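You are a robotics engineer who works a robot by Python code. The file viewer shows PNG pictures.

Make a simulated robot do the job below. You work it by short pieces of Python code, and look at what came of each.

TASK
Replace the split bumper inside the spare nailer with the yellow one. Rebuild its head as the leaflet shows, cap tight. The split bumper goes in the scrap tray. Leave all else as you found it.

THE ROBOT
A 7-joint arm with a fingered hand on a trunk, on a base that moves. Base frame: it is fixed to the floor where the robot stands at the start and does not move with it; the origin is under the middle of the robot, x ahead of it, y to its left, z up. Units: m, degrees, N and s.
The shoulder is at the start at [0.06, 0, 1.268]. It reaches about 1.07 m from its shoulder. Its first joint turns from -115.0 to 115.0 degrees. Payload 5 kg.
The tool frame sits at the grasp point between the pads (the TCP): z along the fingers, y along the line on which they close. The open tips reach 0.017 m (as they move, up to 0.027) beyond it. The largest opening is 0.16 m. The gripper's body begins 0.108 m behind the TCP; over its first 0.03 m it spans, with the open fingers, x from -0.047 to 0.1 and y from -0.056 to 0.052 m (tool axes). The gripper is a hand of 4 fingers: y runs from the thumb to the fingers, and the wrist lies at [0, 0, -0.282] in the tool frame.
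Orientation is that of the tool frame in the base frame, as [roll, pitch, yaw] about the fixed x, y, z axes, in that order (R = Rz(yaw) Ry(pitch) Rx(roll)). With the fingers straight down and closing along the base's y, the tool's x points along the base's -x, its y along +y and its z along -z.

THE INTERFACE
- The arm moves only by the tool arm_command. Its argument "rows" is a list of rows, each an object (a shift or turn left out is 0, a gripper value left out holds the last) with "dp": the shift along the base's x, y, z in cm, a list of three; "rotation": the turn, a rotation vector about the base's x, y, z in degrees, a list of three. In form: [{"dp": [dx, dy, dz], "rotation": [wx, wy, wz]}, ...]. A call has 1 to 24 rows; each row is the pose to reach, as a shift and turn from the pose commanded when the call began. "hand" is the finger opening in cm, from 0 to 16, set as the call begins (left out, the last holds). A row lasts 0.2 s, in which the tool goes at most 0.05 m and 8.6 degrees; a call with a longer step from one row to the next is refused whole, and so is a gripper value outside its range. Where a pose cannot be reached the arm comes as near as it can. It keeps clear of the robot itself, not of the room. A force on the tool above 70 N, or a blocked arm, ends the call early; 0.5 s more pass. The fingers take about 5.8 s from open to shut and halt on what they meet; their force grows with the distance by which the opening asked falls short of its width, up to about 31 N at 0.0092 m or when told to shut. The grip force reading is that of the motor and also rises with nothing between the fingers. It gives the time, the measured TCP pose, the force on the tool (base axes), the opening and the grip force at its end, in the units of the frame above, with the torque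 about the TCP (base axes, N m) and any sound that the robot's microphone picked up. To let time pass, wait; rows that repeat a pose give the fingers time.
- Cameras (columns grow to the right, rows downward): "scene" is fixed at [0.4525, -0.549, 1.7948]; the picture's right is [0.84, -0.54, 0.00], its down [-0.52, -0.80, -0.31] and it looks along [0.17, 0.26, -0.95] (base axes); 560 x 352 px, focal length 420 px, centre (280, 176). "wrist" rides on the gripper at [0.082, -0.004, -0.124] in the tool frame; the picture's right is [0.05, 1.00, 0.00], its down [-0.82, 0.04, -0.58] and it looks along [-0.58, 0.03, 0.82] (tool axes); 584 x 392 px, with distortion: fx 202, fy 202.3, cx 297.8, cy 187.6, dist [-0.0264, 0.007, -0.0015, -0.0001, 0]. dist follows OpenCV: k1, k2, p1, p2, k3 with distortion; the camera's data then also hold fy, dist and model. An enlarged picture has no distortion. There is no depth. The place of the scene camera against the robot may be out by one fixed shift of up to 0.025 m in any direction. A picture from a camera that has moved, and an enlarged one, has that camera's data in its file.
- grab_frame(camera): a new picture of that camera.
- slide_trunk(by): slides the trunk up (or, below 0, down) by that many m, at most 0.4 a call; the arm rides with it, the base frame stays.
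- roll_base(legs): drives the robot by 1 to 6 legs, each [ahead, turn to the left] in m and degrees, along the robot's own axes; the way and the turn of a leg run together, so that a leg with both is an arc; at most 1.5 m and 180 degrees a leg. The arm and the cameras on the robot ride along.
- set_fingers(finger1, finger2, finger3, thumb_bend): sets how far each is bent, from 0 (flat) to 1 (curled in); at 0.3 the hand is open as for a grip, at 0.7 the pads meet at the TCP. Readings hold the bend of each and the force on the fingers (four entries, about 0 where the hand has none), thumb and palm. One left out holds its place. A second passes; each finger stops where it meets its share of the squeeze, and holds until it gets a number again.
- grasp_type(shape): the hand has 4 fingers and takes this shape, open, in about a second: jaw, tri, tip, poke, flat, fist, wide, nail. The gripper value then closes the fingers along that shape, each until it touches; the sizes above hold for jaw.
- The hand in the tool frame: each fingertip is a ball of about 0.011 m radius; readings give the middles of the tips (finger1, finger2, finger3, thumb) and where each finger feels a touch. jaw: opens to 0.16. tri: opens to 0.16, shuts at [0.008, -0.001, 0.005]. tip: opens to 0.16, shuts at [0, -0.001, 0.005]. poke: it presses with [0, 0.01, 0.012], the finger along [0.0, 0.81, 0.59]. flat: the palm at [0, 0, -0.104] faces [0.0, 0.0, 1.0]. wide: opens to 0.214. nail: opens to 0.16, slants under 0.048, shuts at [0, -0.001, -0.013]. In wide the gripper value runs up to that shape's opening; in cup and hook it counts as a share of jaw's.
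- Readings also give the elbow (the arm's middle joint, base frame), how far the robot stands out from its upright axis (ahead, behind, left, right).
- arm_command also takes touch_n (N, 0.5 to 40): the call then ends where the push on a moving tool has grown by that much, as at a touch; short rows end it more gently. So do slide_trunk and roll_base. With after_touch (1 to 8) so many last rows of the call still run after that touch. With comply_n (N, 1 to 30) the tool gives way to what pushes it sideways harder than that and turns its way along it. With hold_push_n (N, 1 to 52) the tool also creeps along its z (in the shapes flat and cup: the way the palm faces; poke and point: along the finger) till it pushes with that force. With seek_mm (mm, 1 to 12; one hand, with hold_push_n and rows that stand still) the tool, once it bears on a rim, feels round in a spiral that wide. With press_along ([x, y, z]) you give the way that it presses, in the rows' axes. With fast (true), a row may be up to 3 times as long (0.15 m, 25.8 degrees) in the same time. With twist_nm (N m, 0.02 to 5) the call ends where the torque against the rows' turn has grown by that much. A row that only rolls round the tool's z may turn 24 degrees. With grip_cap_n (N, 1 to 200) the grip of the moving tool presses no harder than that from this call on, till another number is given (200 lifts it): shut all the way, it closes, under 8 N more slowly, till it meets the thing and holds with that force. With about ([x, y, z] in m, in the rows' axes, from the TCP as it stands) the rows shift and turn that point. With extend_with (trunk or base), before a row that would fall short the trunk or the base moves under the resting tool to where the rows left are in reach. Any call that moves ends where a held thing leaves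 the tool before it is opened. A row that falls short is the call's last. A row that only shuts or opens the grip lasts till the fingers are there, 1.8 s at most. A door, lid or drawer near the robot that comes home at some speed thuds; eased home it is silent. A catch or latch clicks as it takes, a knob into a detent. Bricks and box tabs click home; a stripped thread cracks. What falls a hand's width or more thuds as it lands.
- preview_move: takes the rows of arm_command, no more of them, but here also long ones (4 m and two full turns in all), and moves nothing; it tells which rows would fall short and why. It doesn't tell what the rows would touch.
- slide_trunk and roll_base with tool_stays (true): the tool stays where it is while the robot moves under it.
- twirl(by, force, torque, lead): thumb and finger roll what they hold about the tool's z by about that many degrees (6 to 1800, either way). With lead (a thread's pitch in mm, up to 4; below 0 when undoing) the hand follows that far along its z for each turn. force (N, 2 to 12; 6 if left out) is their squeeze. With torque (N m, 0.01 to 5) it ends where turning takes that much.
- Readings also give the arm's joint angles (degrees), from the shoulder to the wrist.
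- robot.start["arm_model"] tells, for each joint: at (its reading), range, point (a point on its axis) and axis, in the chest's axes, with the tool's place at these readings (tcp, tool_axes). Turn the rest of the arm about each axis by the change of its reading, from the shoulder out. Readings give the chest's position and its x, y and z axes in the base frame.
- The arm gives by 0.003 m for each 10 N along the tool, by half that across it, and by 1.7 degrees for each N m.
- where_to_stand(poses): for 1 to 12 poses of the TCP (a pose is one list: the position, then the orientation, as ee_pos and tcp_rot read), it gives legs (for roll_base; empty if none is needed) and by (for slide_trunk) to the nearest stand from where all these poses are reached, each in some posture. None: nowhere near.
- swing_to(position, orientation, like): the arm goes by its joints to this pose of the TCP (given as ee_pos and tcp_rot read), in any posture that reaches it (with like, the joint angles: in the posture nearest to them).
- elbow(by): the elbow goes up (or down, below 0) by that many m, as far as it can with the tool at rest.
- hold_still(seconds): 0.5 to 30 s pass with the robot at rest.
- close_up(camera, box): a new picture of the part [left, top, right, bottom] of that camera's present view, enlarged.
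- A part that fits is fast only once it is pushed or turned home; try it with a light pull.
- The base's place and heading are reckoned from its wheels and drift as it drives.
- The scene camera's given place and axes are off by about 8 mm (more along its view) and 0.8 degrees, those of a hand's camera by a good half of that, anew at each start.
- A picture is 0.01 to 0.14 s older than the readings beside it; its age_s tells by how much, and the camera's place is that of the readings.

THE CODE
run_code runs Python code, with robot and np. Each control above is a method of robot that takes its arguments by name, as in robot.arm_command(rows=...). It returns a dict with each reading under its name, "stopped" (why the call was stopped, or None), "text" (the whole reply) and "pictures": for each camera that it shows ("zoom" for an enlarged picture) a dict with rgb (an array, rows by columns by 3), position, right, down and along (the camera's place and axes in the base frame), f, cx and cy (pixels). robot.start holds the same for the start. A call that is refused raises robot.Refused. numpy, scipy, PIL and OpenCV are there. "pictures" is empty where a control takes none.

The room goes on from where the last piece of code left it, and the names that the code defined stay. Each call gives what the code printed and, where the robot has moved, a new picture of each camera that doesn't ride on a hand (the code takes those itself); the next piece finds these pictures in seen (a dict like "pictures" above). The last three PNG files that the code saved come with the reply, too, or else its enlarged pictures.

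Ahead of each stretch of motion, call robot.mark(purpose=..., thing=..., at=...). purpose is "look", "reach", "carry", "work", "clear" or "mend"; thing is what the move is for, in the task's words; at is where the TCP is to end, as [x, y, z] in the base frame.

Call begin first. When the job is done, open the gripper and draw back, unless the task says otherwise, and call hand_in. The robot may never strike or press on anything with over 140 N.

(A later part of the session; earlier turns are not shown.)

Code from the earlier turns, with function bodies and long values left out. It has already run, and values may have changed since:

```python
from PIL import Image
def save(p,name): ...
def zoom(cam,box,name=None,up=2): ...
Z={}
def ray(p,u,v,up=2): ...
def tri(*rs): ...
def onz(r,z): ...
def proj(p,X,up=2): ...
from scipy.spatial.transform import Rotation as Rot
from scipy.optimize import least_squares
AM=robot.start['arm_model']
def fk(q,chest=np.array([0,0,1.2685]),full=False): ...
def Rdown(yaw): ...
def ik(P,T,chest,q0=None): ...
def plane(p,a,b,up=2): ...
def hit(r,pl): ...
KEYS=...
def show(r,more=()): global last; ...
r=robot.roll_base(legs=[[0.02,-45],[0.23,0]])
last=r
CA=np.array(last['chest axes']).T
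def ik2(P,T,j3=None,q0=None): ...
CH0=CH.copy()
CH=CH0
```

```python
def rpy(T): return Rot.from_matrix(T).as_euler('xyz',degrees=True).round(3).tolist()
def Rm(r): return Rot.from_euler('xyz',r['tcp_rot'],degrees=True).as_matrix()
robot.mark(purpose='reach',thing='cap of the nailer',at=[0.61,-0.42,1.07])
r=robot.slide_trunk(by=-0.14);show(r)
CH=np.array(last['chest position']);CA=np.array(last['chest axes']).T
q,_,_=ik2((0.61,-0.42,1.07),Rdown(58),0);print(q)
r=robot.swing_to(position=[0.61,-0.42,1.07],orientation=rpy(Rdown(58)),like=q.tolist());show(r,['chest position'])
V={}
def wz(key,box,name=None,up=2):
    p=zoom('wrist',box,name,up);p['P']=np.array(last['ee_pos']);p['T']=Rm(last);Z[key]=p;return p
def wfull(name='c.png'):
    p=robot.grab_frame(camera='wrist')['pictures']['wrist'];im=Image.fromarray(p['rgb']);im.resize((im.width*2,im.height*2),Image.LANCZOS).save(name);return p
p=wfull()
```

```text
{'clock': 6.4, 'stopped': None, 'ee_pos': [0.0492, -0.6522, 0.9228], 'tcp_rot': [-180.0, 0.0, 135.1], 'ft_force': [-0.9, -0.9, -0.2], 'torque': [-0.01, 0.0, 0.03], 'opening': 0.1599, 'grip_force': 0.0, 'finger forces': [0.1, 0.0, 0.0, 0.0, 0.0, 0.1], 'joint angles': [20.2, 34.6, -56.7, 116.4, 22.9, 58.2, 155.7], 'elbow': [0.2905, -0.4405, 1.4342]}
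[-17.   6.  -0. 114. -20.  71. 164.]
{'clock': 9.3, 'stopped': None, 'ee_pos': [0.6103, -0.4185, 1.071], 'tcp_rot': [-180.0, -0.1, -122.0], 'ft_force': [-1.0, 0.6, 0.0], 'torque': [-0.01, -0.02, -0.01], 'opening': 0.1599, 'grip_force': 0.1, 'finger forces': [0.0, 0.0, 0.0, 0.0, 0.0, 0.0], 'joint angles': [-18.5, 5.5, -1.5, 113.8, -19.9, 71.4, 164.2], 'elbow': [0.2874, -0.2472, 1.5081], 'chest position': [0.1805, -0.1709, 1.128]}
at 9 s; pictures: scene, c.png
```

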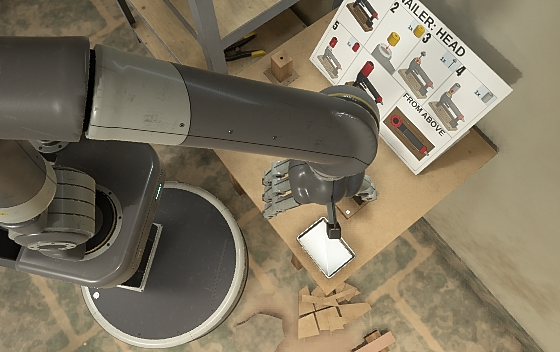

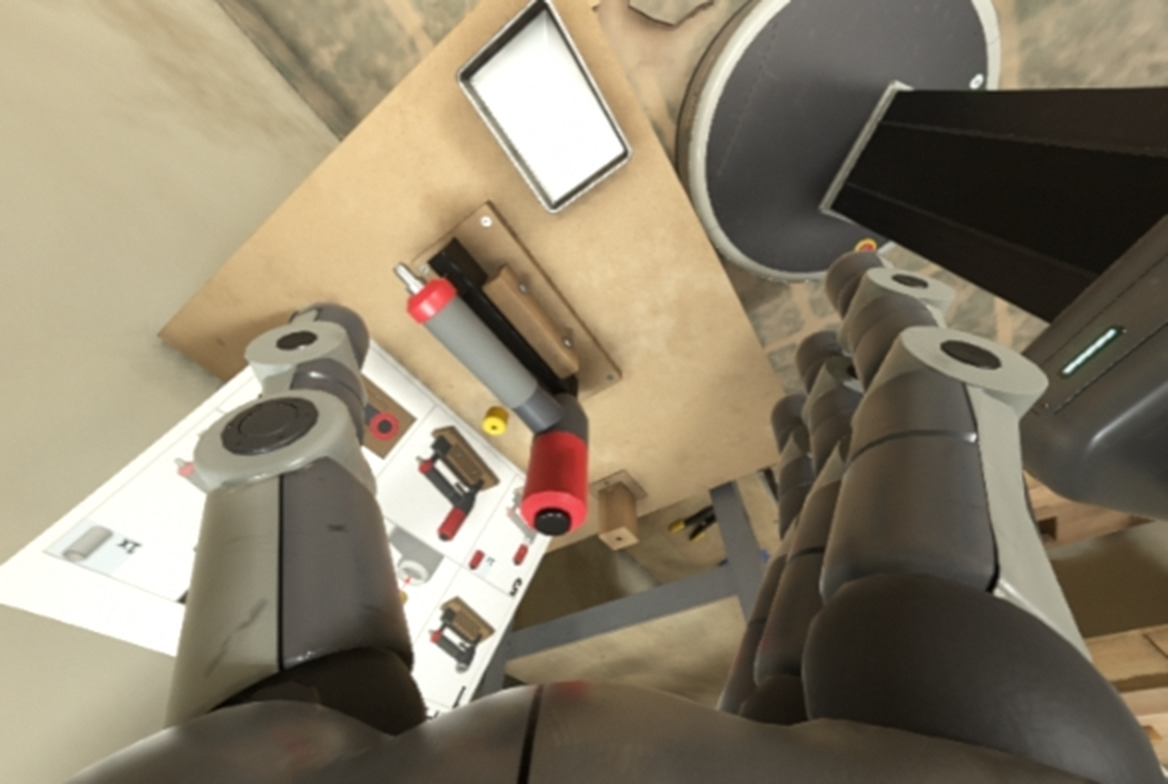

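```python
wz('v1a',[225,175,345,280],'a.png');wz('v1b',[190,85,340,200],'b.png')
Z['s_hand1']=zoom('scene',[255,150,385,245],'c.png')
print(last['fingertips'])
for k in ('v1a',):print({a:v for a,v in Z[k].items() if a!='rgb'})
```

```text
[[0.0299, 0.0903, 0.0063], [-0.0003, 0.0898, 0.0059], [-0.0307, 0.0898, 0.0055], [0.0003, -0.0922, 0.0039]]
{'position': array([ 0.5711, -0.4917,  1.1948]), 'right': array([-8.743e-01,  4.854e-01,  7.000e-04]), 'down': array([0.3983, 0.7166, 0.5726]), 'along': array([ 0.2775,  0.5009, -0.8198]), 'f': 746.8, 'cx': 339.8, 'cy': 46.5, 'age_s': 0.039, 'P': array([ 0.6103, -0.4185,  1.071 ]), 'T': array([[-5.29918457e-01, -8.48048096e-01, -9.24883124e-04],
       [-8.48046805e-01,  5.29919264e-01, -1.48012240e-03],
       [ 1.74532837e-03, -1.22514845e-16, -9.99998477e-01]])}
at 9 s; pictures: a.png, b.png, c.png
```

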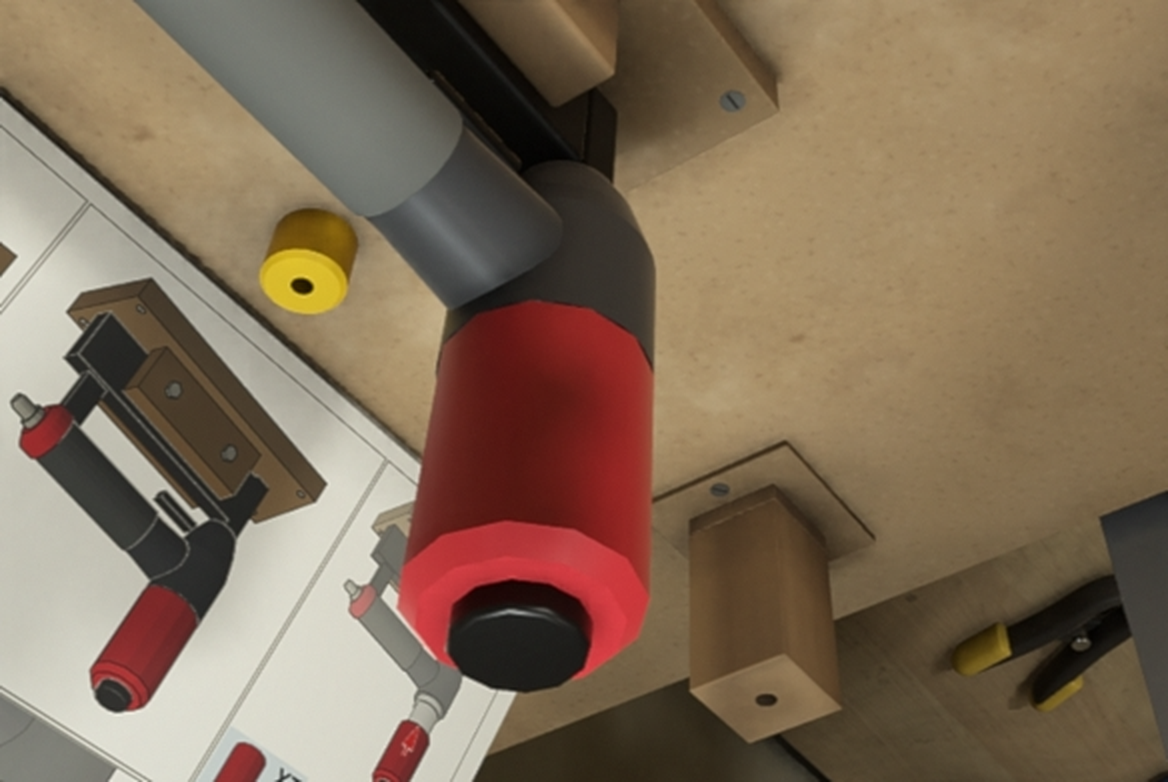

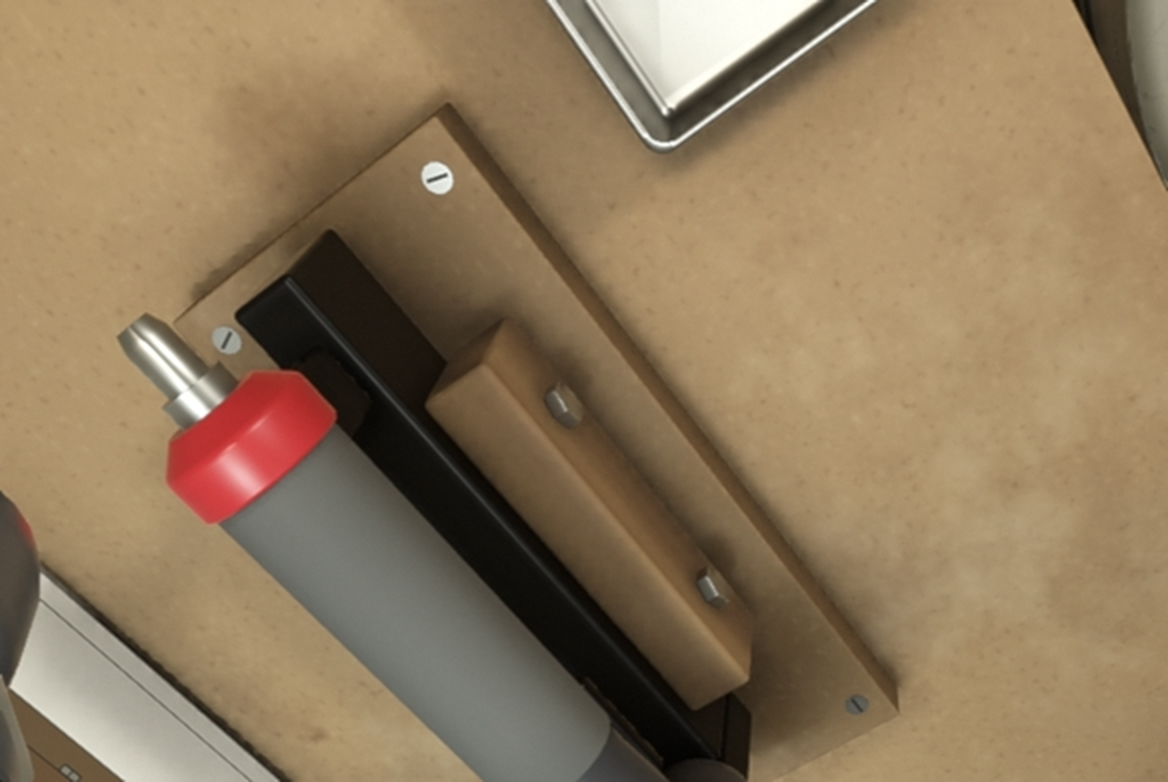

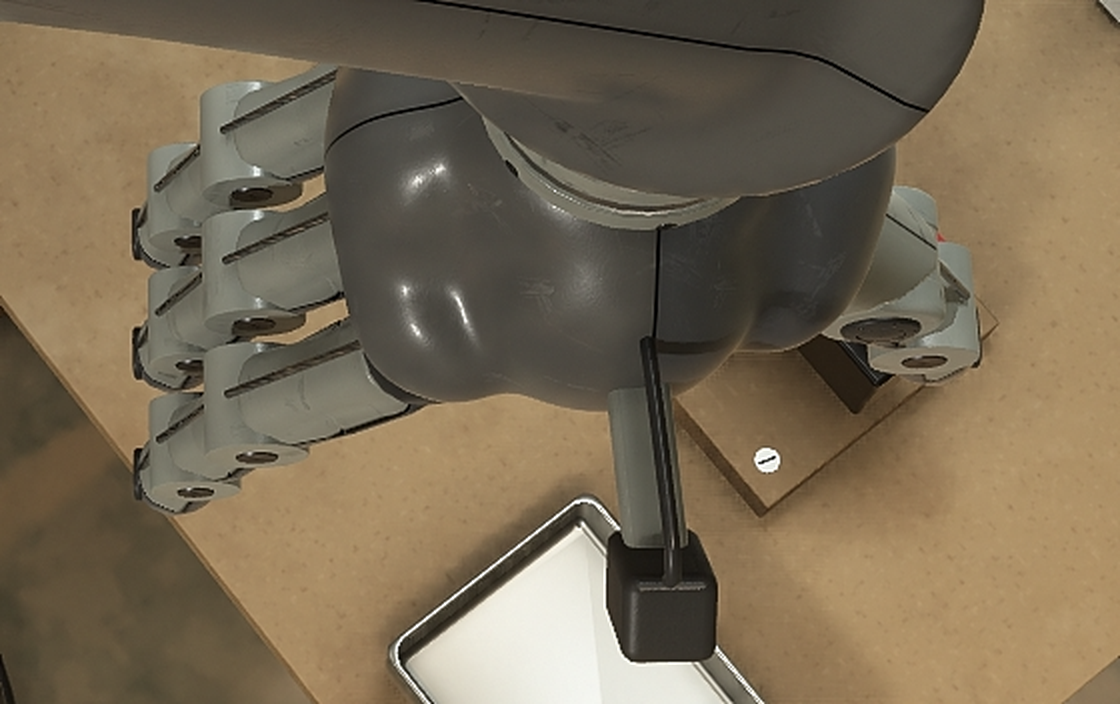

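```python
for k in ('w0','w1','w_base'):
    Z[k]['P']=np.array(robot.start['ee_pos']);Z[k]['T']=Rm(robot.start);Z[k]['pre']=True
OBS=[('s_cap','scrL',168,625),('w0','scrL',759,282),('v1a','scrL',732.5,101),('v1b','scrL',856,704),
('s_tray','scrR',637,126),('w0','scrR',429,286),('v1b','scrR',437,178),('s_hand1','scrR',767,460),
('s_cap','cap',481,214),('v1a','cap',518,643),
('s_cap','yel',791.5,263.5),('v1a','yel',302,286),
('s_stand','hole',550,249.5),('v1a','hole',766,699.5),
('s_stand','sscr',619,502),('v1a','sscr',720,489.5),
('s_stand','sc1',538,356),('v1a','sc1',784,654),('s_stand','sc2',670,264),('v1a','sc2',691,690),('s_stand','sc3',432,238),('v1a','sc3',841,709),('s_stand','sc4',565,147),('v1a','sc4',750,743),
('s_stand','sp1',525,598),('v1a','sp1',787,444),('s_stand','sp2',354,403),('v1a','sp2',874,541),
('s_tray','tr1',455,164),('w0','tr1',465,243),('v1b','tr1',663,149),
('s_cap','bc',98,613),('v1a','bc',778,111),('w0','bc',780,271)]
def campose(k,x):
    p=Z[k];C=np.array([p['right'],p['down'],p['along']]).T;o=np.array(p['position'],float)
    if 'P' in p:
        T=p['T'];o=o+T@x[6:9];C=T@Rot.from_rotvec(x[9:12]).as_matrix()@T.T@C
        if p.get('pre'):
            Rz=Rot.from_rotvec([0,0,x[14]]).as_matrix();o=Rz@o+[x[12],x[13],0];C=Rz@C
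    else:
        o=o+x[0:3];C=Rot.from_rotvec(x[3:6]).as_matrix()@C
    return o,C
def cam(k,x=None):
    o,C=campose(k,XC if x is None else x);p=dict(Z[k]);p['position']=o;p['right'],p['down'],p['along']=C.T;return p
SIG=np.r_[[0.016]*3,[0.012]*3,[0.004]*3,[0.007]*3,0.005,0.005,0.01]
def BA(verbose=True):
    global XC,PT
    names=sorted({o[1] for o in OBS if sum(1 for b in OBS if b[1]==o[1])>1})
    X0=np.array([tri(*[ray(Z[k],u,v) for k,n,u,v in OBS if n==m])[0] for m in names])
    ob=[o for o in OBS if o[1] in names]
    def f(x):
        X=x[15:].reshape(-1,3);res=[];cs={k:cam(k,x) for k in {o[0] for o in ob}}
        for k,n,u,v in ob:
            p=cs[k];Xn=X[names.index(n)];d=np.linalg.norm(Xn-p['position'])
            s=np.hypot(1.2,2*p['f']*(np.hypot(0.0008,0.0002/d) if 'P' in p else 0))
            res+=list((proj(p,Xn)-[u,v])/s)
        return np.r_[res,x[:15]/SIG]
    s=least_squares(f,np.r_[np.zeros(15),X0.ravel()],x_scale=0.001,loss='soft_l1',f_scale=2)
    XC=s.x[:15];PT=dict(zip(names,s.x[15:].reshape(-1,3)))
    sd=np.sqrt(np.diag(np.linalg.inv(s.jac.T@s.jac)))
    if verbose:
        print('cam',XC.round(4),'\nsd',sd[:15].round(4),'rms',np.sqrt(np.mean(s.fun[:-15]**2)).round(2))
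        for i,n in enumerate(names):print(n,PT[n].round(4),sd[15+3*i:18+3*i].round(4))
        print('worst',[(ob[i//2][:2],round(float(s.fun[i]),1)) for i in np.argsort(-abs(s.fun[:-15]))[:4]])
np.set_printoptions(suppress=True,linewidth=160)
BA()
```

```text
cam [-0.0075 -0.0033  0.0088 -0.0093  0.0052 -0.002  -0.0008  0.0007  0.0005 -0.     -0.0033 -0.0011  0.0017  0.0003  0.0073] 
sd [0.0064 0.0084 0.0101 0.0081 0.0067 0.006  0.0036 0.0037 0.0039 0.0053 0.0056 0.0059 0.0047 0.0043 0.0068] rms 0.24
bc [ 0.6759 -0.2371  0.8158] [0.0048 0.0037 0.0081]
cap [ 0.7295 -0.2725  1.009 ] [0.0049 0.0041 0.0057]
hole [ 0.7816 -0.0448  0.8771] [0.0059 0.0061 0.008 ]
sc1 [ 0.7632 -0.0677  0.8782] [0.0056 0.0057 0.0079]
sc2 [ 0.8029 -0.0635  0.8773] [0.0061 0.0059 0.008 ]
sc3 [ 0.7598 -0.0276  0.878 ] [0.0057 0.0062 0.008 ]
sc4 [ 0.7997 -0.0236  0.8775] [0.0061 0.0064 0.0082]
scrL [ 0.6868 -0.2478  0.8163] [0.0048 0.0037 0.0081]
scrR [ 0.7041 -0.4547  0.8155] [0.0047 0.0039 0.0085]
sp1 [ 0.7504 -0.0816  0.7985] [0.0057 0.0057 0.0092]
sp2 [ 0.7445 -0.012   0.7985] [0.0058 0.0067 0.0095]
sscr [ 0.7841 -0.0728  0.8005] [0.0061 0.006  0.0093]
tr1 [ 0.6453 -0.4337  0.8265] [0.0043 0.0036 0.0081]
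yel [ 0.8468 -0.2534  0.8214] [0.0064 0.0042 0.0085]
worst [(('v1a', 'sp1'), -0.8), (('v1b', 'scrL'), 0.7), (('v1b', 'tr1'), -0.5), (('v1b', 'scrR'), 0.4)]
at 9 s; pictures: none, as the robot has not moved
```

```python
CMD={'P':np.array([0.61,-0.42,1.07]),'T':Rdown(58)}
def send(poses,**kw):
    """poses: list of (P,T) absolute"""
    rows=[];prev=np.zeros(3)
    for P,T in poses:
        rv=Rot.from_matrix(T@CMD['T'].T).as_rotvec(degrees=True)
        n=np.linalg.norm(rv)
        if n>1e-6:
            alt=rv*(n-360)/n
            if np.linalg.norm(alt-prev)<np.linalg.norm(rv-prev):rv=alt
        prev=rv
        rows.append({'dp':((np.array(P)-CMD['P'])*100).round(4).tolist(),'rotation':rv.round(4).tolist()})
    r=robot.arm_command(rows=rows,**kw)
    if r['stopped'] or 'hold_push_n' in kw or 'comply_n' in kw:
        CMD['P']=np.array(r['ee_pos']);CMD['T']=Rm(r)
    else:
        CMD['P']=np.array(poses[-1][0],float);CMD['T']=poses[-1][1]
    show(r)
    for l in r['text'].split('\n'):
        if not any(l.startswith(k) for k in KEYS+['shape','bend','fingertips','trunk','robot x','stands','chest']):print('  >',l)
    return r
def path(wps,T=None,step=0.04,rstep=7.5,rv=None,rwin=(0,1),blend=0.03,nmin=2):
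    pts=[CMD['P']]+[np.array(w,float) for w in wps]
    dense=[pts[0]]
    for i in range(1,len(pts)-1):
        a,b,c=pts[i-1:i+2];l1=np.linalg.norm(b-a);l2=np.linalg.norm(c-b)
        p0=b+(a-b)*min(blend/l1,0.5);p2=b+(c-b)*min(blend/l2,0.5)
        dense+=[(1-t)**2*p0+2*t*(1-t)*b+t*t*p2 for t in np.linspace(0,1,12)]
    dense=np.array(dense+[pts[-1]]);s=np.r_[0,np.cumsum(np.linalg.norm(np.diff(dense,axis=0),axis=1))];L=s[-1]
    if rv is None: rv=np.zeros(3) if T is None else Rot.from_matrix(T@CMD['T'].T).as_rotvec(degrees=True)
    rv=np.array(rv,float)
    for n in range(nmin,80):
        w=np.minimum(1,np.minimum(np.arange(n)+1,n-np.arange(n))/2.2);u=np.cumsum(w)/w.sum()
        ur=np.clip((u-rwin[0])/(rwin[1]-rwin[0]),0,1)
        if np.diff(np.r_[0,u]).max()*L<=step and np.diff(np.r_[0,ur]).max()*np.linalg.norm(rv)<=rstep:break
    out=[(np.array([np.interp(a*L,s,dense[:,j]) for j in range(3)]),Rot.from_rotvec(rv*b,degrees=True).as_matrix()@CMD['T']) for a,b in zip(u,ur)]
    if T is not None: out[-1]=(out[-1][0],T)
    return out
def go(wps,T=None,step=0.04,rstep=7.5,rv=None,rwin=(0,1),blend=0.03,nmin=2,**kw):
    ps=path(wps,T,step,rstep,rv,rwin,blend,nmin)
    while ps:
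        r=send(ps[:24],**kw);ps=ps[24:]
        if r['stopped']:break
    return r
robot.mark(purpose='reach',thing='cap of the nailer',at=[0.7295,-0.2725,0.975])
r=go([[0.7295,-0.2725,1.045]],Rdown(88),hand=10,nmin=10)
p=wfull()
```

```text
{'clock': 11.8, 'stopped': None, 'ee_pos': [0.7289, -0.2715, 1.0455], 'tcp_rot': [180.0, -0.1, -92.0], 'ft_force': [0.3, -0.2, -0.1], 'torque': [0.02, -0.01, -0.01], 'opening': 0.0982, 'grip_force': 0.1, 'finger forces': [0.1, 0.0, 0.0, 0.0, 0.1, 0.1], 'joint angles': [-30.9, 16.8, 9.0, 102.9, -22.8, 71.3, 158.3], 'elbow': [0.3711, -0.2412, 1.4849]}
  > joints allow a turn about the tool's z of: [20.0, -350.0]
at 12 s; pictures: scene, c.png
```

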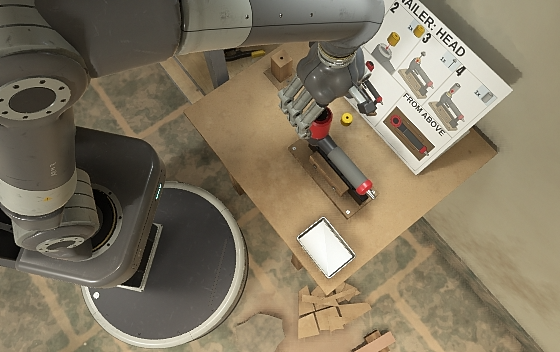

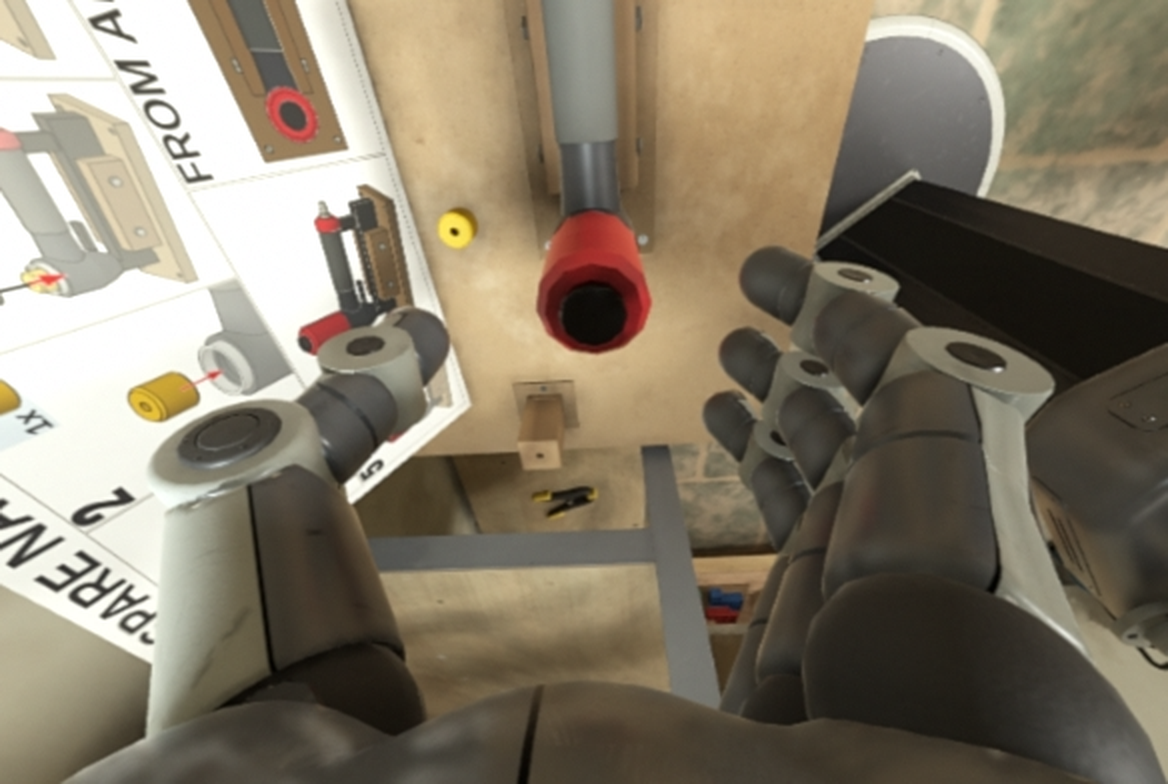

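```python
wz('v2a',[205,90,345,185],'a.png');wz('v2b',[225,170,345,250],'b.png')
Z['s_hand2']=zoom('scene',[270,75,375,150],'c.png')
print(last['fingertips'])
```

```text
[[0.0291, 0.0598, 0.0053], [0.0004, 0.0605, 0.0061], [-0.0299, 0.0596, 0.0064], [0.0006, -0.0624, 0.0041]]
at 12 s; pictures: a.png, b.png, c.png
```

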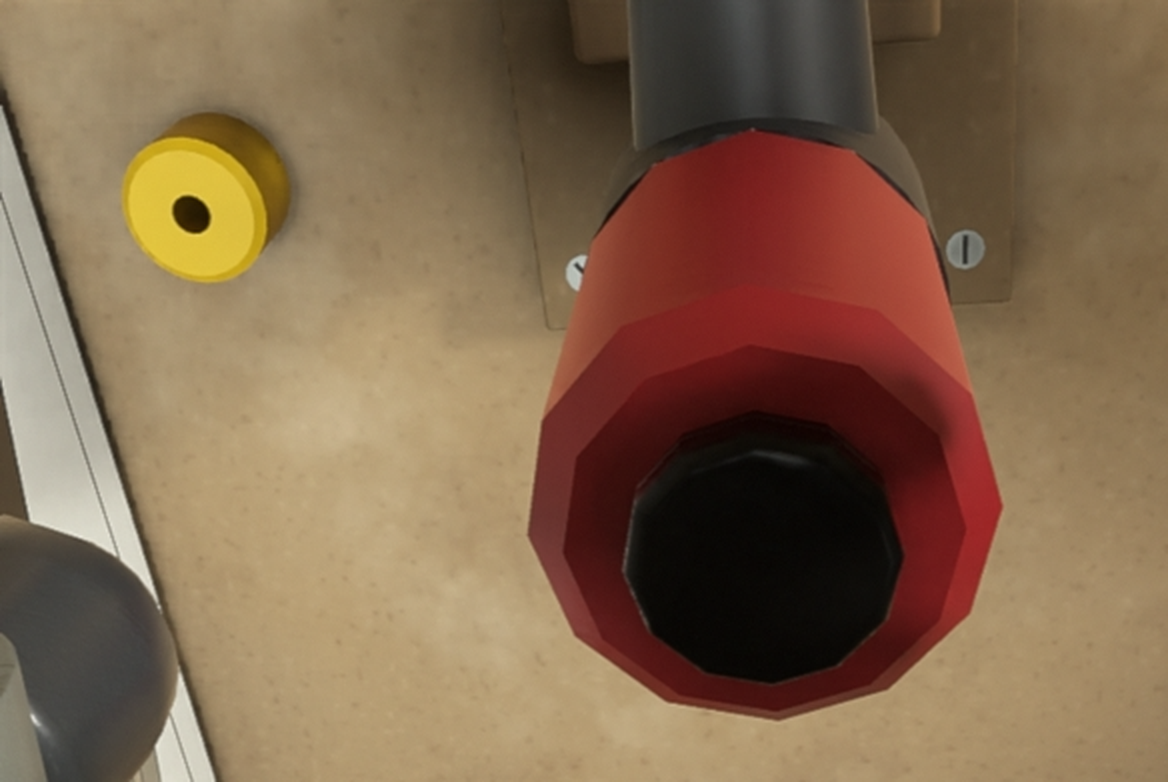

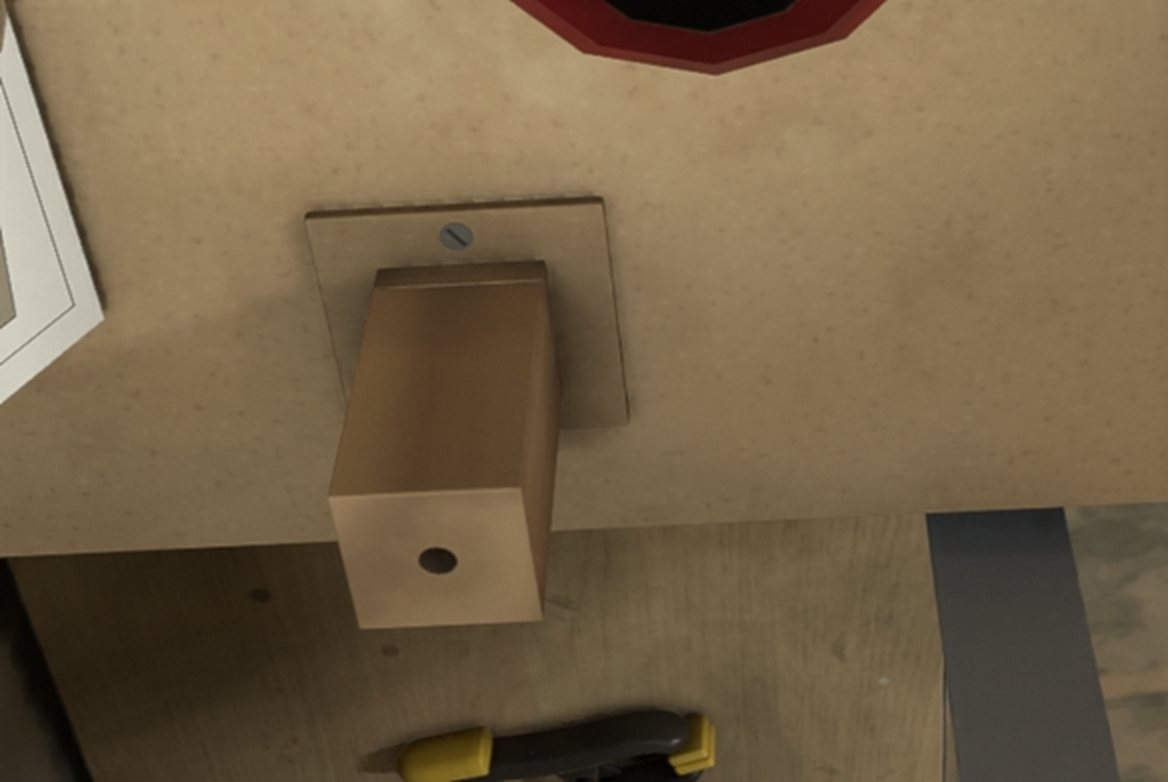

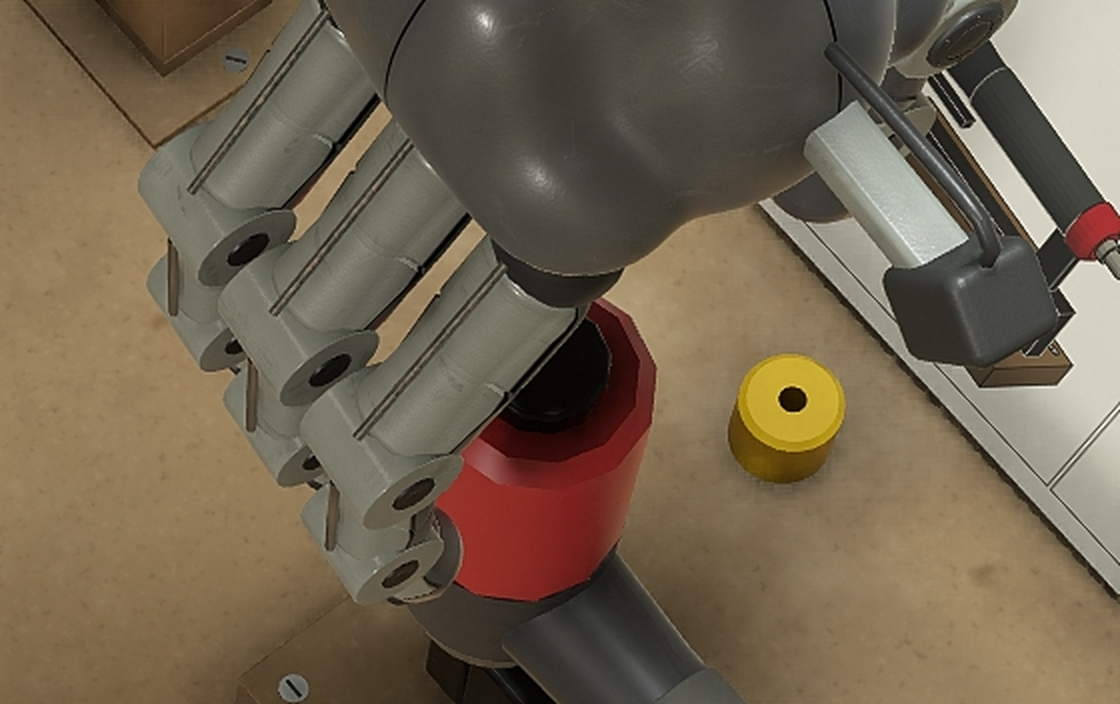

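```python
OBS+=[('v2a','yel',191.5,214),('v2a','scrL',965.5,249.5),('v2a','bc',1010,300),
('v2a','cv+x',528,535),('v2a','cv-x',1003,505),('v2a','cv+y',779,720),('s_cap','cv+x',591,161),('s_cap','cv-x',362,329),('s_cap','cv+y',381,135),
('v2a','cap',764,566),
('v2b','hole',437.5,560.5),('v2b','sscr',456,236),('v2b','sc1',522,487),('v2b','sc2',329,496),('v2b','sc3',542,620),('v2b','sc4',360,629),('v2b','sp1',603,203),('v2b','sp2',628,422)]
BA()
wz('f2a',[335,110,435,230],'a.png');wz('f2b',[160,130,260,205],'b.png')
FT2=np.array(last['fingertips'])
```

```text
cam [-0.0134 -0.0019  0.0126 -0.0094  0.0019 -0.0001  0.0011  0.0037  0.0007  0.0016 -0.0098 -0.0044 -0.0031  0.0004  0.004 ] 
sd [0.004  0.005  0.007  0.0027 0.0037 0.0055 0.0028 0.0035 0.0039 0.0034 0.0028 0.0054 0.002  0.0038 0.0055] rms 0.34
bc [ 0.6738 -0.2339  0.8156] [0.0027 0.0018 0.0055]
cap [ 0.7272 -0.2693  1.0094] [0.0032 0.0023 0.0045]
cv+x [ 0.7537 -0.2677  0.9995] [0.0035 0.0024 0.0048]
cv+y [ 0.7248 -0.2426  0.9987] [0.0032 0.0022 0.0046]
cv-x [ 0.7002 -0.2725  0.9989] [0.003  0.0022 0.0046]
hole [ 0.7789 -0.0413  0.8791] [0.0036 0.0025 0.0053]
sc1 [ 0.7604 -0.0644  0.8802] [0.0034 0.0023 0.0053]
sc2 [ 0.8003 -0.0599  0.8791] [0.0038 0.0026 0.0053]
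sc3 [ 0.757  -0.0241  0.8799] [0.0034 0.0025 0.0053]
sc4 [ 0.7969 -0.0201  0.8797] [0.0037 0.0027 0.0053]
scrL [ 0.6847 -0.2447  0.8164] [0.0028 0.0019 0.0055]
scrR [ 0.7024 -0.4525  0.8162] [0.0035 0.0034 0.0059]
sp1 [ 0.7473 -0.0791  0.8016] [0.0033 0.0023 0.0059]
sp2 [ 0.7415 -0.0092  0.8012] [0.0033 0.0026 0.0059]
sscr [ 0.7816 -0.0696  0.8026] [0.0036 0.0025 0.0059]
tr1 [ 0.6433 -0.4316  0.8265] [0.003  0.0031 0.0057]
yel [ 0.8451 -0.2503  0.8227] [0.0044 0.0027 0.0059]
worst [(('v2b', 'sp1'), -0.8), (('v2a', 'cv-x'), -0.8), (('w0', 'scrR'), 0.8), (('v1b', 'scrL'), 0.8)]
at 12 s; pictures: a.png, b.png
```

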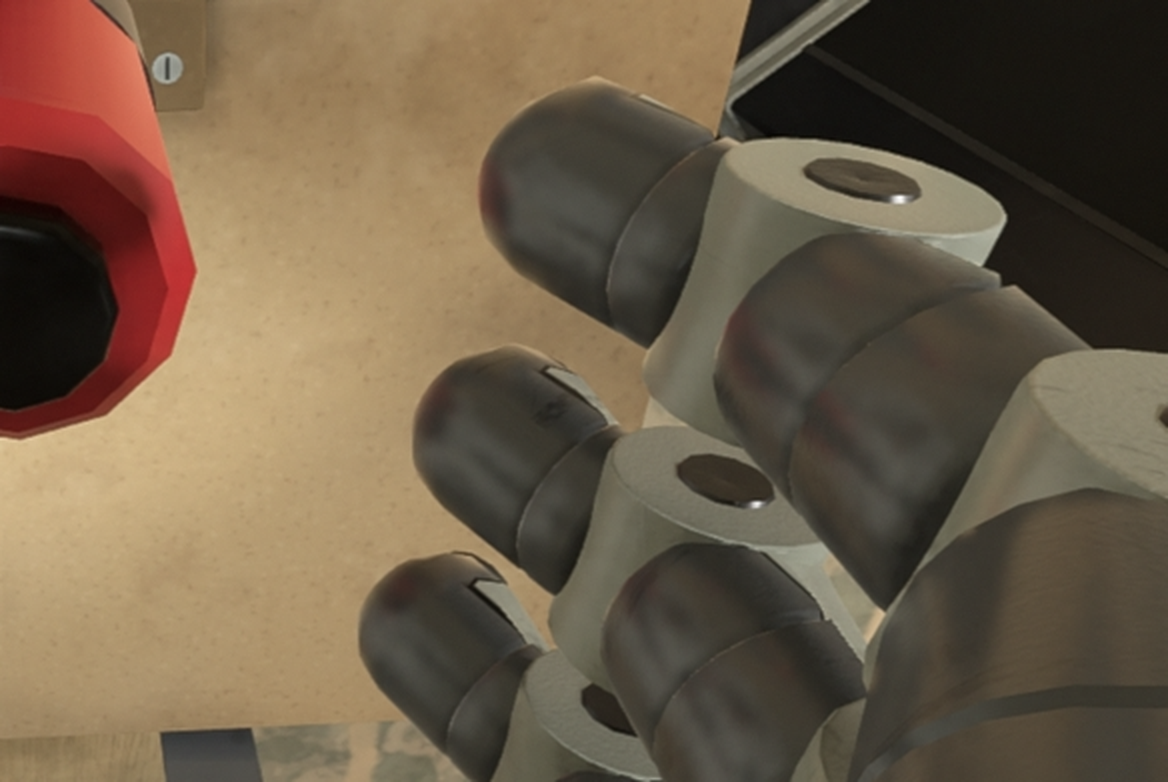

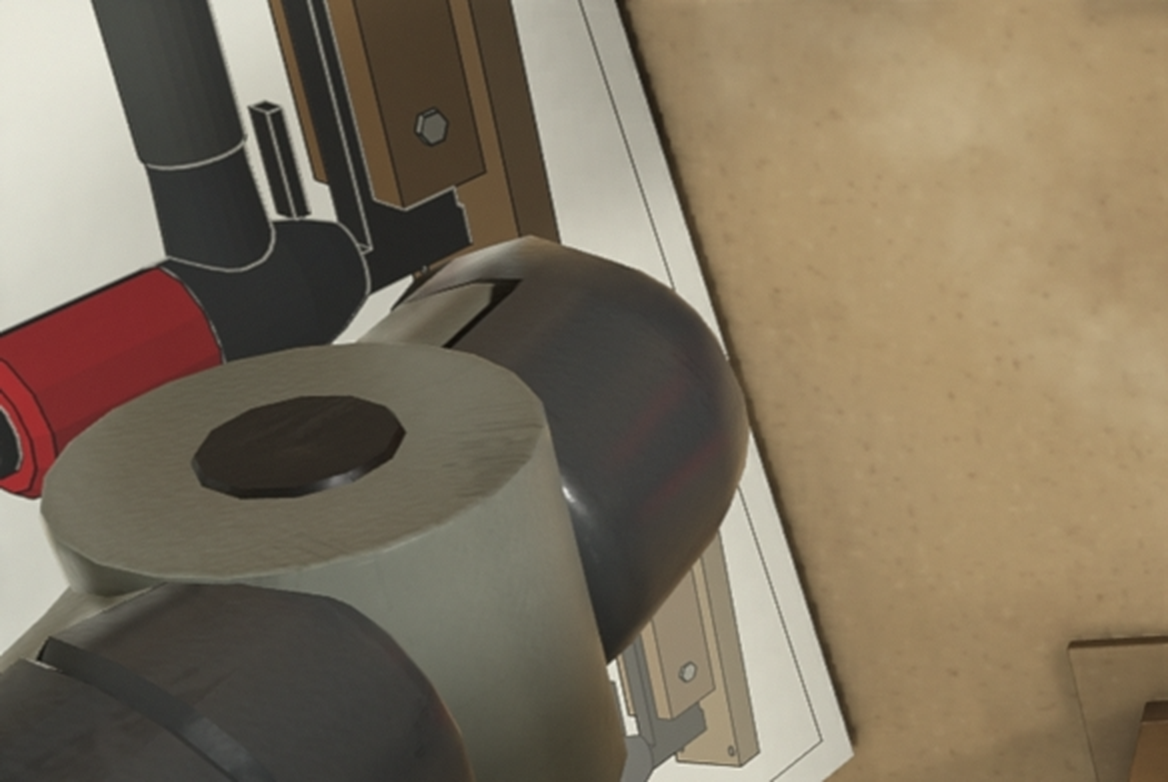

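```python
SIL=[]
ft=[[0.0298,0.060,0.006],[0,0.060,0.006],[-0.03,0.060,0.006],[0.0003,-0.0624,0.0041]]
for k,i,pts in [('f2a',0,[(479,190),(490,145),(520,110),(490,235),(515,268)]),('f2a',1,[(413,435),(422,398),(445,369),(421,472),(441,500)]),('f2a',2,[(359,630),(368,597),(390,571),(366,662),(385,690)]),('f2b',3,[(749,435),(738,380),(705,320),(650,277),(740,485),(715,537)])]:
    for u,v in pts:SIL.append((k,np.array(ft[i]),i==3,u,v))
def silres(x):
    out=[]
    for k,c,th,u,v in SIL:
        p=cam(k,x);o,d=ray(p,u,v);X=p['P']+p['T']@c;out.append(np.linalg.norm(np.cross(X-o,d)))
    return np.array(out)
print((silres(np.zeros(15))*1000).round(1));print((silres(XC)*1000).round(1))
TH=np.array([s[2] for s in SIL])
EXTRA=[]
def BA(verbose=True):
    global XC,PT
    names=sorted({o[1] for o in OBS if sum(1 for b in OBS if b[1]==o[1])>1})
    X0=np.array([tri(*[ray(Z[k],u,v) for k,n,u,v in OBS if n==m])[0] for m in names])
    ob=[o for o in OBS if o[1] in names]
    def f(x):
        X=x[17:].reshape(-1,3);res=[];cs={k:cam(k,x) for k in {o[0] for o in ob}}
        for k,n,u,v in ob:
            p=cs[k];Xn=X[names.index(n)];d=np.linalg.norm(Xn-p['position'])
            s=np.hypot(1.0,2*p['f']*(np.hypot(0.0006,0.0002/d) if 'P' in p else 0))
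            res+=list((proj(p,Xn)-[u,v])/s)
        D=dict(zip(names,X))
        return np.r_[res,(silres(x)-np.where(TH,0.013+x[16],0.011+x[15]))/0.0007,x[15:17]/0.0005,[e(x,D) for e in EXTRA],x[:15]/SIG]
    s=least_squares(f,np.r_[np.zeros(17),X0.ravel()],x_scale=0.001,loss='soft_l1',f_scale=2)
    XC=s.x[:17];PT=dict(zip(names,s.x[17:].reshape(-1,3)))
    sd=np.sqrt(np.diag(np.linalg.inv(s.jac.T@s.jac)));m=2*len(ob)
    if verbose:
        print('cam',XC.round(4),'\nsd',sd[:17].round(4),'rms',np.sqrt(np.mean(s.fun[:m]**2)).round(2))
        for i,n in enumerate(names):print(n,PT[n].round(4),sd[17+3*i:20+3*i].round(4))
        print('worst',[(ob[i//2][:2],round(float(s.fun[i]),1)) for i in np.argsort(-abs(s.fun[:m]))[:4]])
BA();print((silres(XC)*1000).round(1))
p=cam('v2a')
for z in (0.915,0.92,0.925,0.93):print(onz(ray(p,754,129),z))
print(onz(ray(p,755,284),PT['cv+x'][2]))
```

```text
[13.1 13.9 13.9 11.8 10.7 13.2 13.5 13.3 12.6 11.8 13.6 13.4 12.9 13.2 12.5  7.1  7.9  9.8 11.8  7.1  8.2]
[ 9.8 11.  11.8  8.5  8.1  9.6 10.3 10.9  9.1  9.   9.7  9.8 10.1  9.6  9.8 10.8 10.9 11.5 12.  10.7 11.1]
cam [-0.0085  0.0027  0.0073 -0.0111  0.0057  0.0032 -0.0023  0.0034  0.004  -0.0023 -0.0083 -0.0082 -0.0037  0.0001  0.0046 -0.0005 -0.0003] 
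sd [0.0026 0.0024 0.0024 0.0024 0.0032 0.0026 0.0008 0.0007 0.001  0.0028 0.0024 0.0023 0.0018 0.0037 0.0054 0.0005 0.0005] rms 0.44
bc [ 0.6727 -0.2319  0.8144] [0.0007 0.0007 0.0015]
cap [ 0.7268 -0.2665  1.0065] [0.0006 0.0008 0.0013]
cv+x [ 0.7529 -0.2651  0.997 ] [0.0007 0.001  0.0019]
cv+y [ 0.7241 -0.2401  0.9962] [0.0005 0.0008 0.0015]
cv-x [ 0.6998 -0.2699  0.9966] [0.0005 0.0007 0.0014]
hole [ 0.7767 -0.0402  0.8771] [0.0007 0.0012 0.0018]
sc1 [ 0.7583 -0.0632  0.8782] [0.0007 0.0011 0.0018]
sc2 [ 0.798  -0.0586  0.8771] [0.0008 0.0012 0.0019]
sc3 [ 0.7549 -0.0231  0.878 ] [0.0007 0.0012 0.0018]
sc4 [ 0.7945 -0.0191  0.8777] [0.0008 0.0013 0.0019]
scrL [ 0.6835 -0.2427  0.8151] [0.0007 0.0007 0.0015]
scrR [ 0.7021 -0.4492  0.814 ] [0.0011 0.0009 0.0023]
sp1 [ 0.745  -0.078   0.8003] [0.0008 0.0012 0.0021]
sp2 [ 0.739  -0.0086  0.8   ] [0.0008 0.0013 0.0021]
sscr [ 0.7791 -0.0685  0.8013] [0.0008 0.0013 0.0022]
tr1 [ 0.6433 -0.4286  0.8245] [0.001  0.0008 0.0021]
yel [ 0.8432 -0.2476  0.8206] [0.0011 0.001  0.0023]
worst [(('v1a', 'cap'), 1.4), (('v2a', 'cap'), -1.3), (('v1b', 'scrL'), 1.0), (('v2a', 'cv-x'), -1.0)]
[10.6 11.  11.1 10.1  9.9 10.4 10.6 10.7 10.2 10.1 10.3 10.3 10.3 10.2 10.2 12.8 12.4 12.2 11.8 12.9 13.2]
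[ 0.7285 -0.2895  0.915 ]
[ 0.7285 -0.2907  0.92  ]
[ 0.7284 -0.2919  0.925 ]
[ 0.7284 -0.2931  0.93  ]
[ 0.728  -0.2939  0.997 ]
at 12 s; pictures: none, as the robot has not moved
```

```python
AX=np.array([0.7263,-0.2672])
robot.mark(purpose='reach',thing='cap of the nailer',at=[*AX,0.98])
r=go([[AX[0]+0.0004,AX[1]-0.0006,1.02],[AX[0]+0.0004,AX[1]-0.0006,0.98]],Rdown(88),hand=6.6,nmin=6)
def hold(n=1,**kw): return send([(CMD['P'].copy(),CMD['T'])]*n,**kw)
r=hold(1,hand=0);print(r['fingertips'])
p=wfull()
```

```text
{'clock': 13.6, 'stopped': None, 'ee_pos': [0.7248, -0.2686, 0.979], 'tcp_rot': [180.0, -0.1, -92.0], 'ft_force': [0.1, 0.0, -0.1], 'torque': [-0.01, 0.03, 0.04], 'opening': 0.0657, 'grip_force': 0.1, 'finger forces': [0.0, 0.0, 0.0, 0.0, 0.1, 0.1], 'joint angles': [-30.0, 21.1, 10.5, 107.8, -21.2, 60.4, 163.7], 'elbow': [0.3946, -0.2509, 1.4762]}
  > joints allow a turn about the tool's z of: [10.0, -360.0]
{'clock': 16.6, 'stopped': None, 'ee_pos': [0.7257, -0.2667, 0.9781], 'tcp_rot': [179.7, -0.1, -92.3], 'ft_force': [1.8, 0.9, 0.1], 'torque': [-0.02, 0.04, -0.11], 'opening': 0.0337, 'grip_force': 31.1, 'finger forces': [9.0, 8.8, 9.8, 0.1, 27.3, 0.1], 'joint angles': [-30.1, 21.2, 10.5, 107.7, -21.2, 60.5, 163.9], 'elbow': [0.3959, -0.2514, 1.4721]}
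  > mean force: [0.32, 0.32, 0.13]
  > touch: [[0.0242, 0.0115, 0.0057], [0.0024, 0.0249, 0.0065], [-0.0224, 0.0078, 0.0055], [-0.0008, -0.0278, 0.0042]]
  > joints allow a turn about the tool's z of: [10.0, -360.0]
[[0.0303, 0.0158, 0.0063], [0.0, 0.0327, 0.0064], [-0.0293, 0.0104, 0.0058], [-0.0002, -0.0361, 0.004]]
at 17 s; pictures: scene, c.png
```

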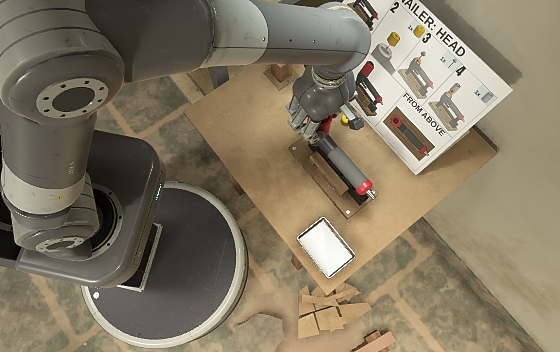

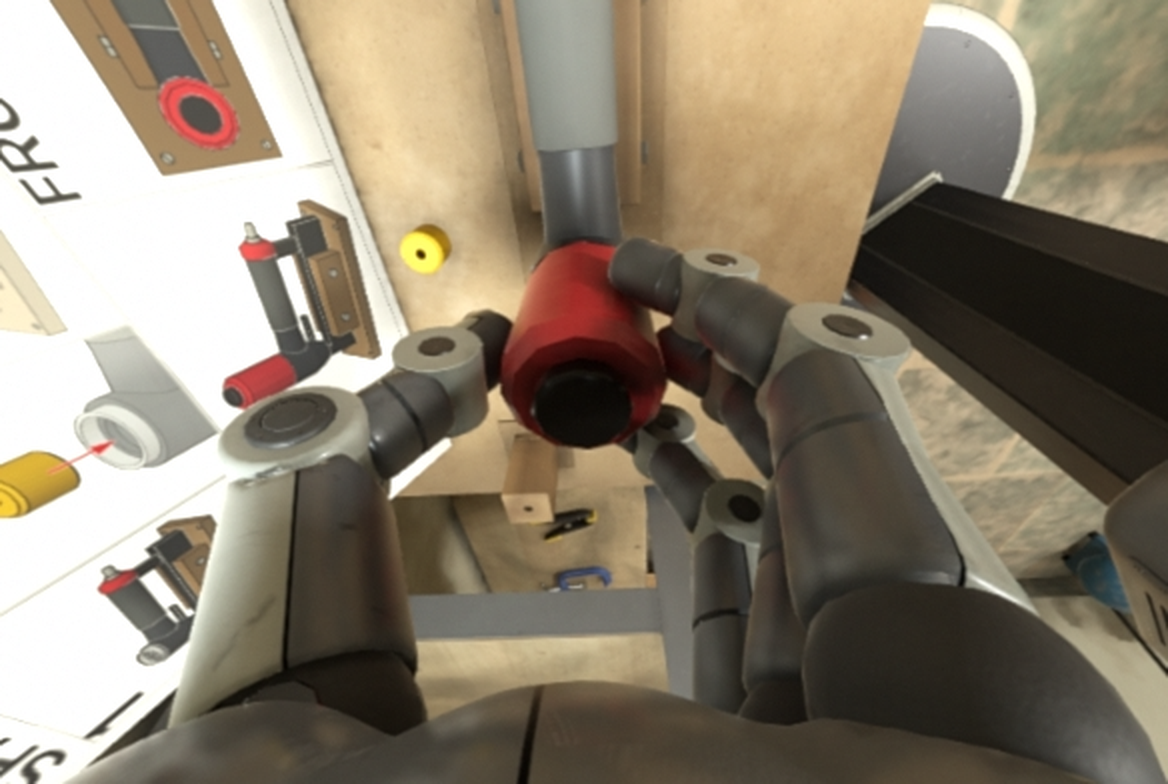

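```python
wz('capgrip0',[225,100,365,240]);G0=dict(last)
def turn(deg,rise,c_tool,rstep=8.3,**kw):
    for n in range(2,25):
        w=np.minimum(1,np.minimum(np.arange(n)+1,n-np.arange(n))/2.0);u=np.cumsum(w)/w.sum()
        if np.diff(np.r_[0,u]).max()*abs(deg)<=rstep:break
    c=CMD['P']+CMD['T']@np.array(c_tool);ps=[]
    for a in u:
        R=Rot.from_euler('z',deg*a,degrees=True).as_matrix()
        ps.append((c+R@(CMD['P']-c)+[0,0,rise*a],R@CMD['T']))
    return send(ps,**kw)
robot.mark(purpose='work',thing='cap of the nailer',at=[*AX,0.982])
CC=[0.001,-0.0007,0]
r=turn(130,0.001,CC,twist_nm=3);print(r['fingertips'])
p=wfull()
```

```text
{'clock': 20.5, 'stopped': None, 'ee_pos': [0.7263, -0.2696, 0.9797], 'tcp_rot': [179.7, 0.1, 37.8], 'ft_force': [-1.8, 1.3, -0.8], 'torque': [-0.13, -0.03, -0.08], 'opening': 0.0338, 'grip_force': 21.2, 'finger forces': [10.0, 6.4, 9.0, 0.1, 20.8, 0.0], 'joint angles': [-10.8, 23.9, 33.8, 108.0, -33.4, 61.8, 42.9], 'elbow': [0.3867, -0.2998, 1.4686]}
  > touch: [[0.0243, 0.0115, 0.0058], [0.0013, 0.0247, 0.0056], [-0.0233, 0.0082, 0.0081], [-0.001, -0.0276, 0.0036]]
  > joints allow a turn about the tool's z of: [140.0, -230.0]
[[0.0303, 0.0158, 0.0063], [0.0, 0.0327, 0.0064], [-0.0303, 0.0111, 0.0068], [-0.0002, -0.0361, 0.004]]
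at 20 s; pictures: scene, c.png
```

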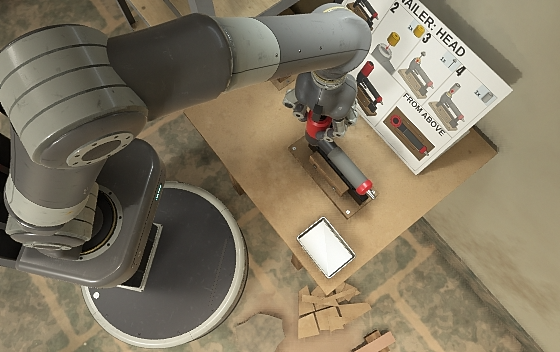

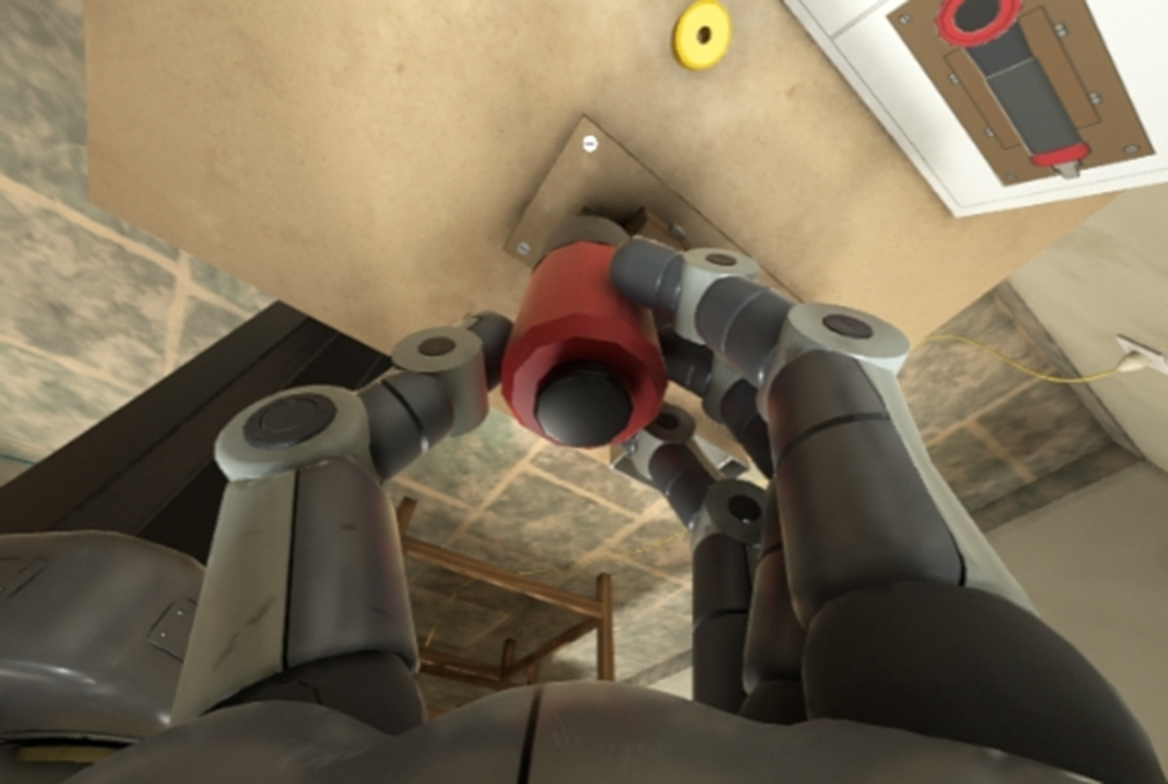

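```python
wz('v3a',[230,0,400,140],'a.png')
r=turn(182,0.0018,CC,twist_nm=3);print(r['fingertips'])
p=wfull();Z['s3']=zoom('scene',[275,100,368,160],'b.png')
```

```text
{'clock': 26.3, 'stopped': None, 'ee_pos': [0.728, -0.267, 0.9813], 'tcp_rot': [179.7, 0.1, -140.1], 'ft_force': [1.0, 1.8, -6.9], 'torque': [0.12, -0.01, -0.01], 'opening': 0.0332, 'grip_force': 30.8, 'finger forces': [10.0, 7.5, 10.0, 0.0, 20.2, 0.0], 'joint angles': [11.6, 37.7, 65.9, 107.6, -59.1, 72.2, -124.7], 'elbow': [0.392, -0.3974, 1.4253]}
  > touch: [[0.0245, 0.0118, 0.0058], [0.0015, 0.0263, 0.0059], [-0.0238, 0.0076, 0.0067], [-0.0013, -0.0256, 0.004]]
  > joints allow a turn about the tool's z of: [330.0, -50.0]
[[0.0303, 0.0158, 0.0063], [0.0004, 0.0341, 0.0058], [-0.0303, 0.0111, 0.0068], [-0.0002, -0.0361, 0.004]]
at 26 s; pictures: scene, a.png, c.png, b.png
```

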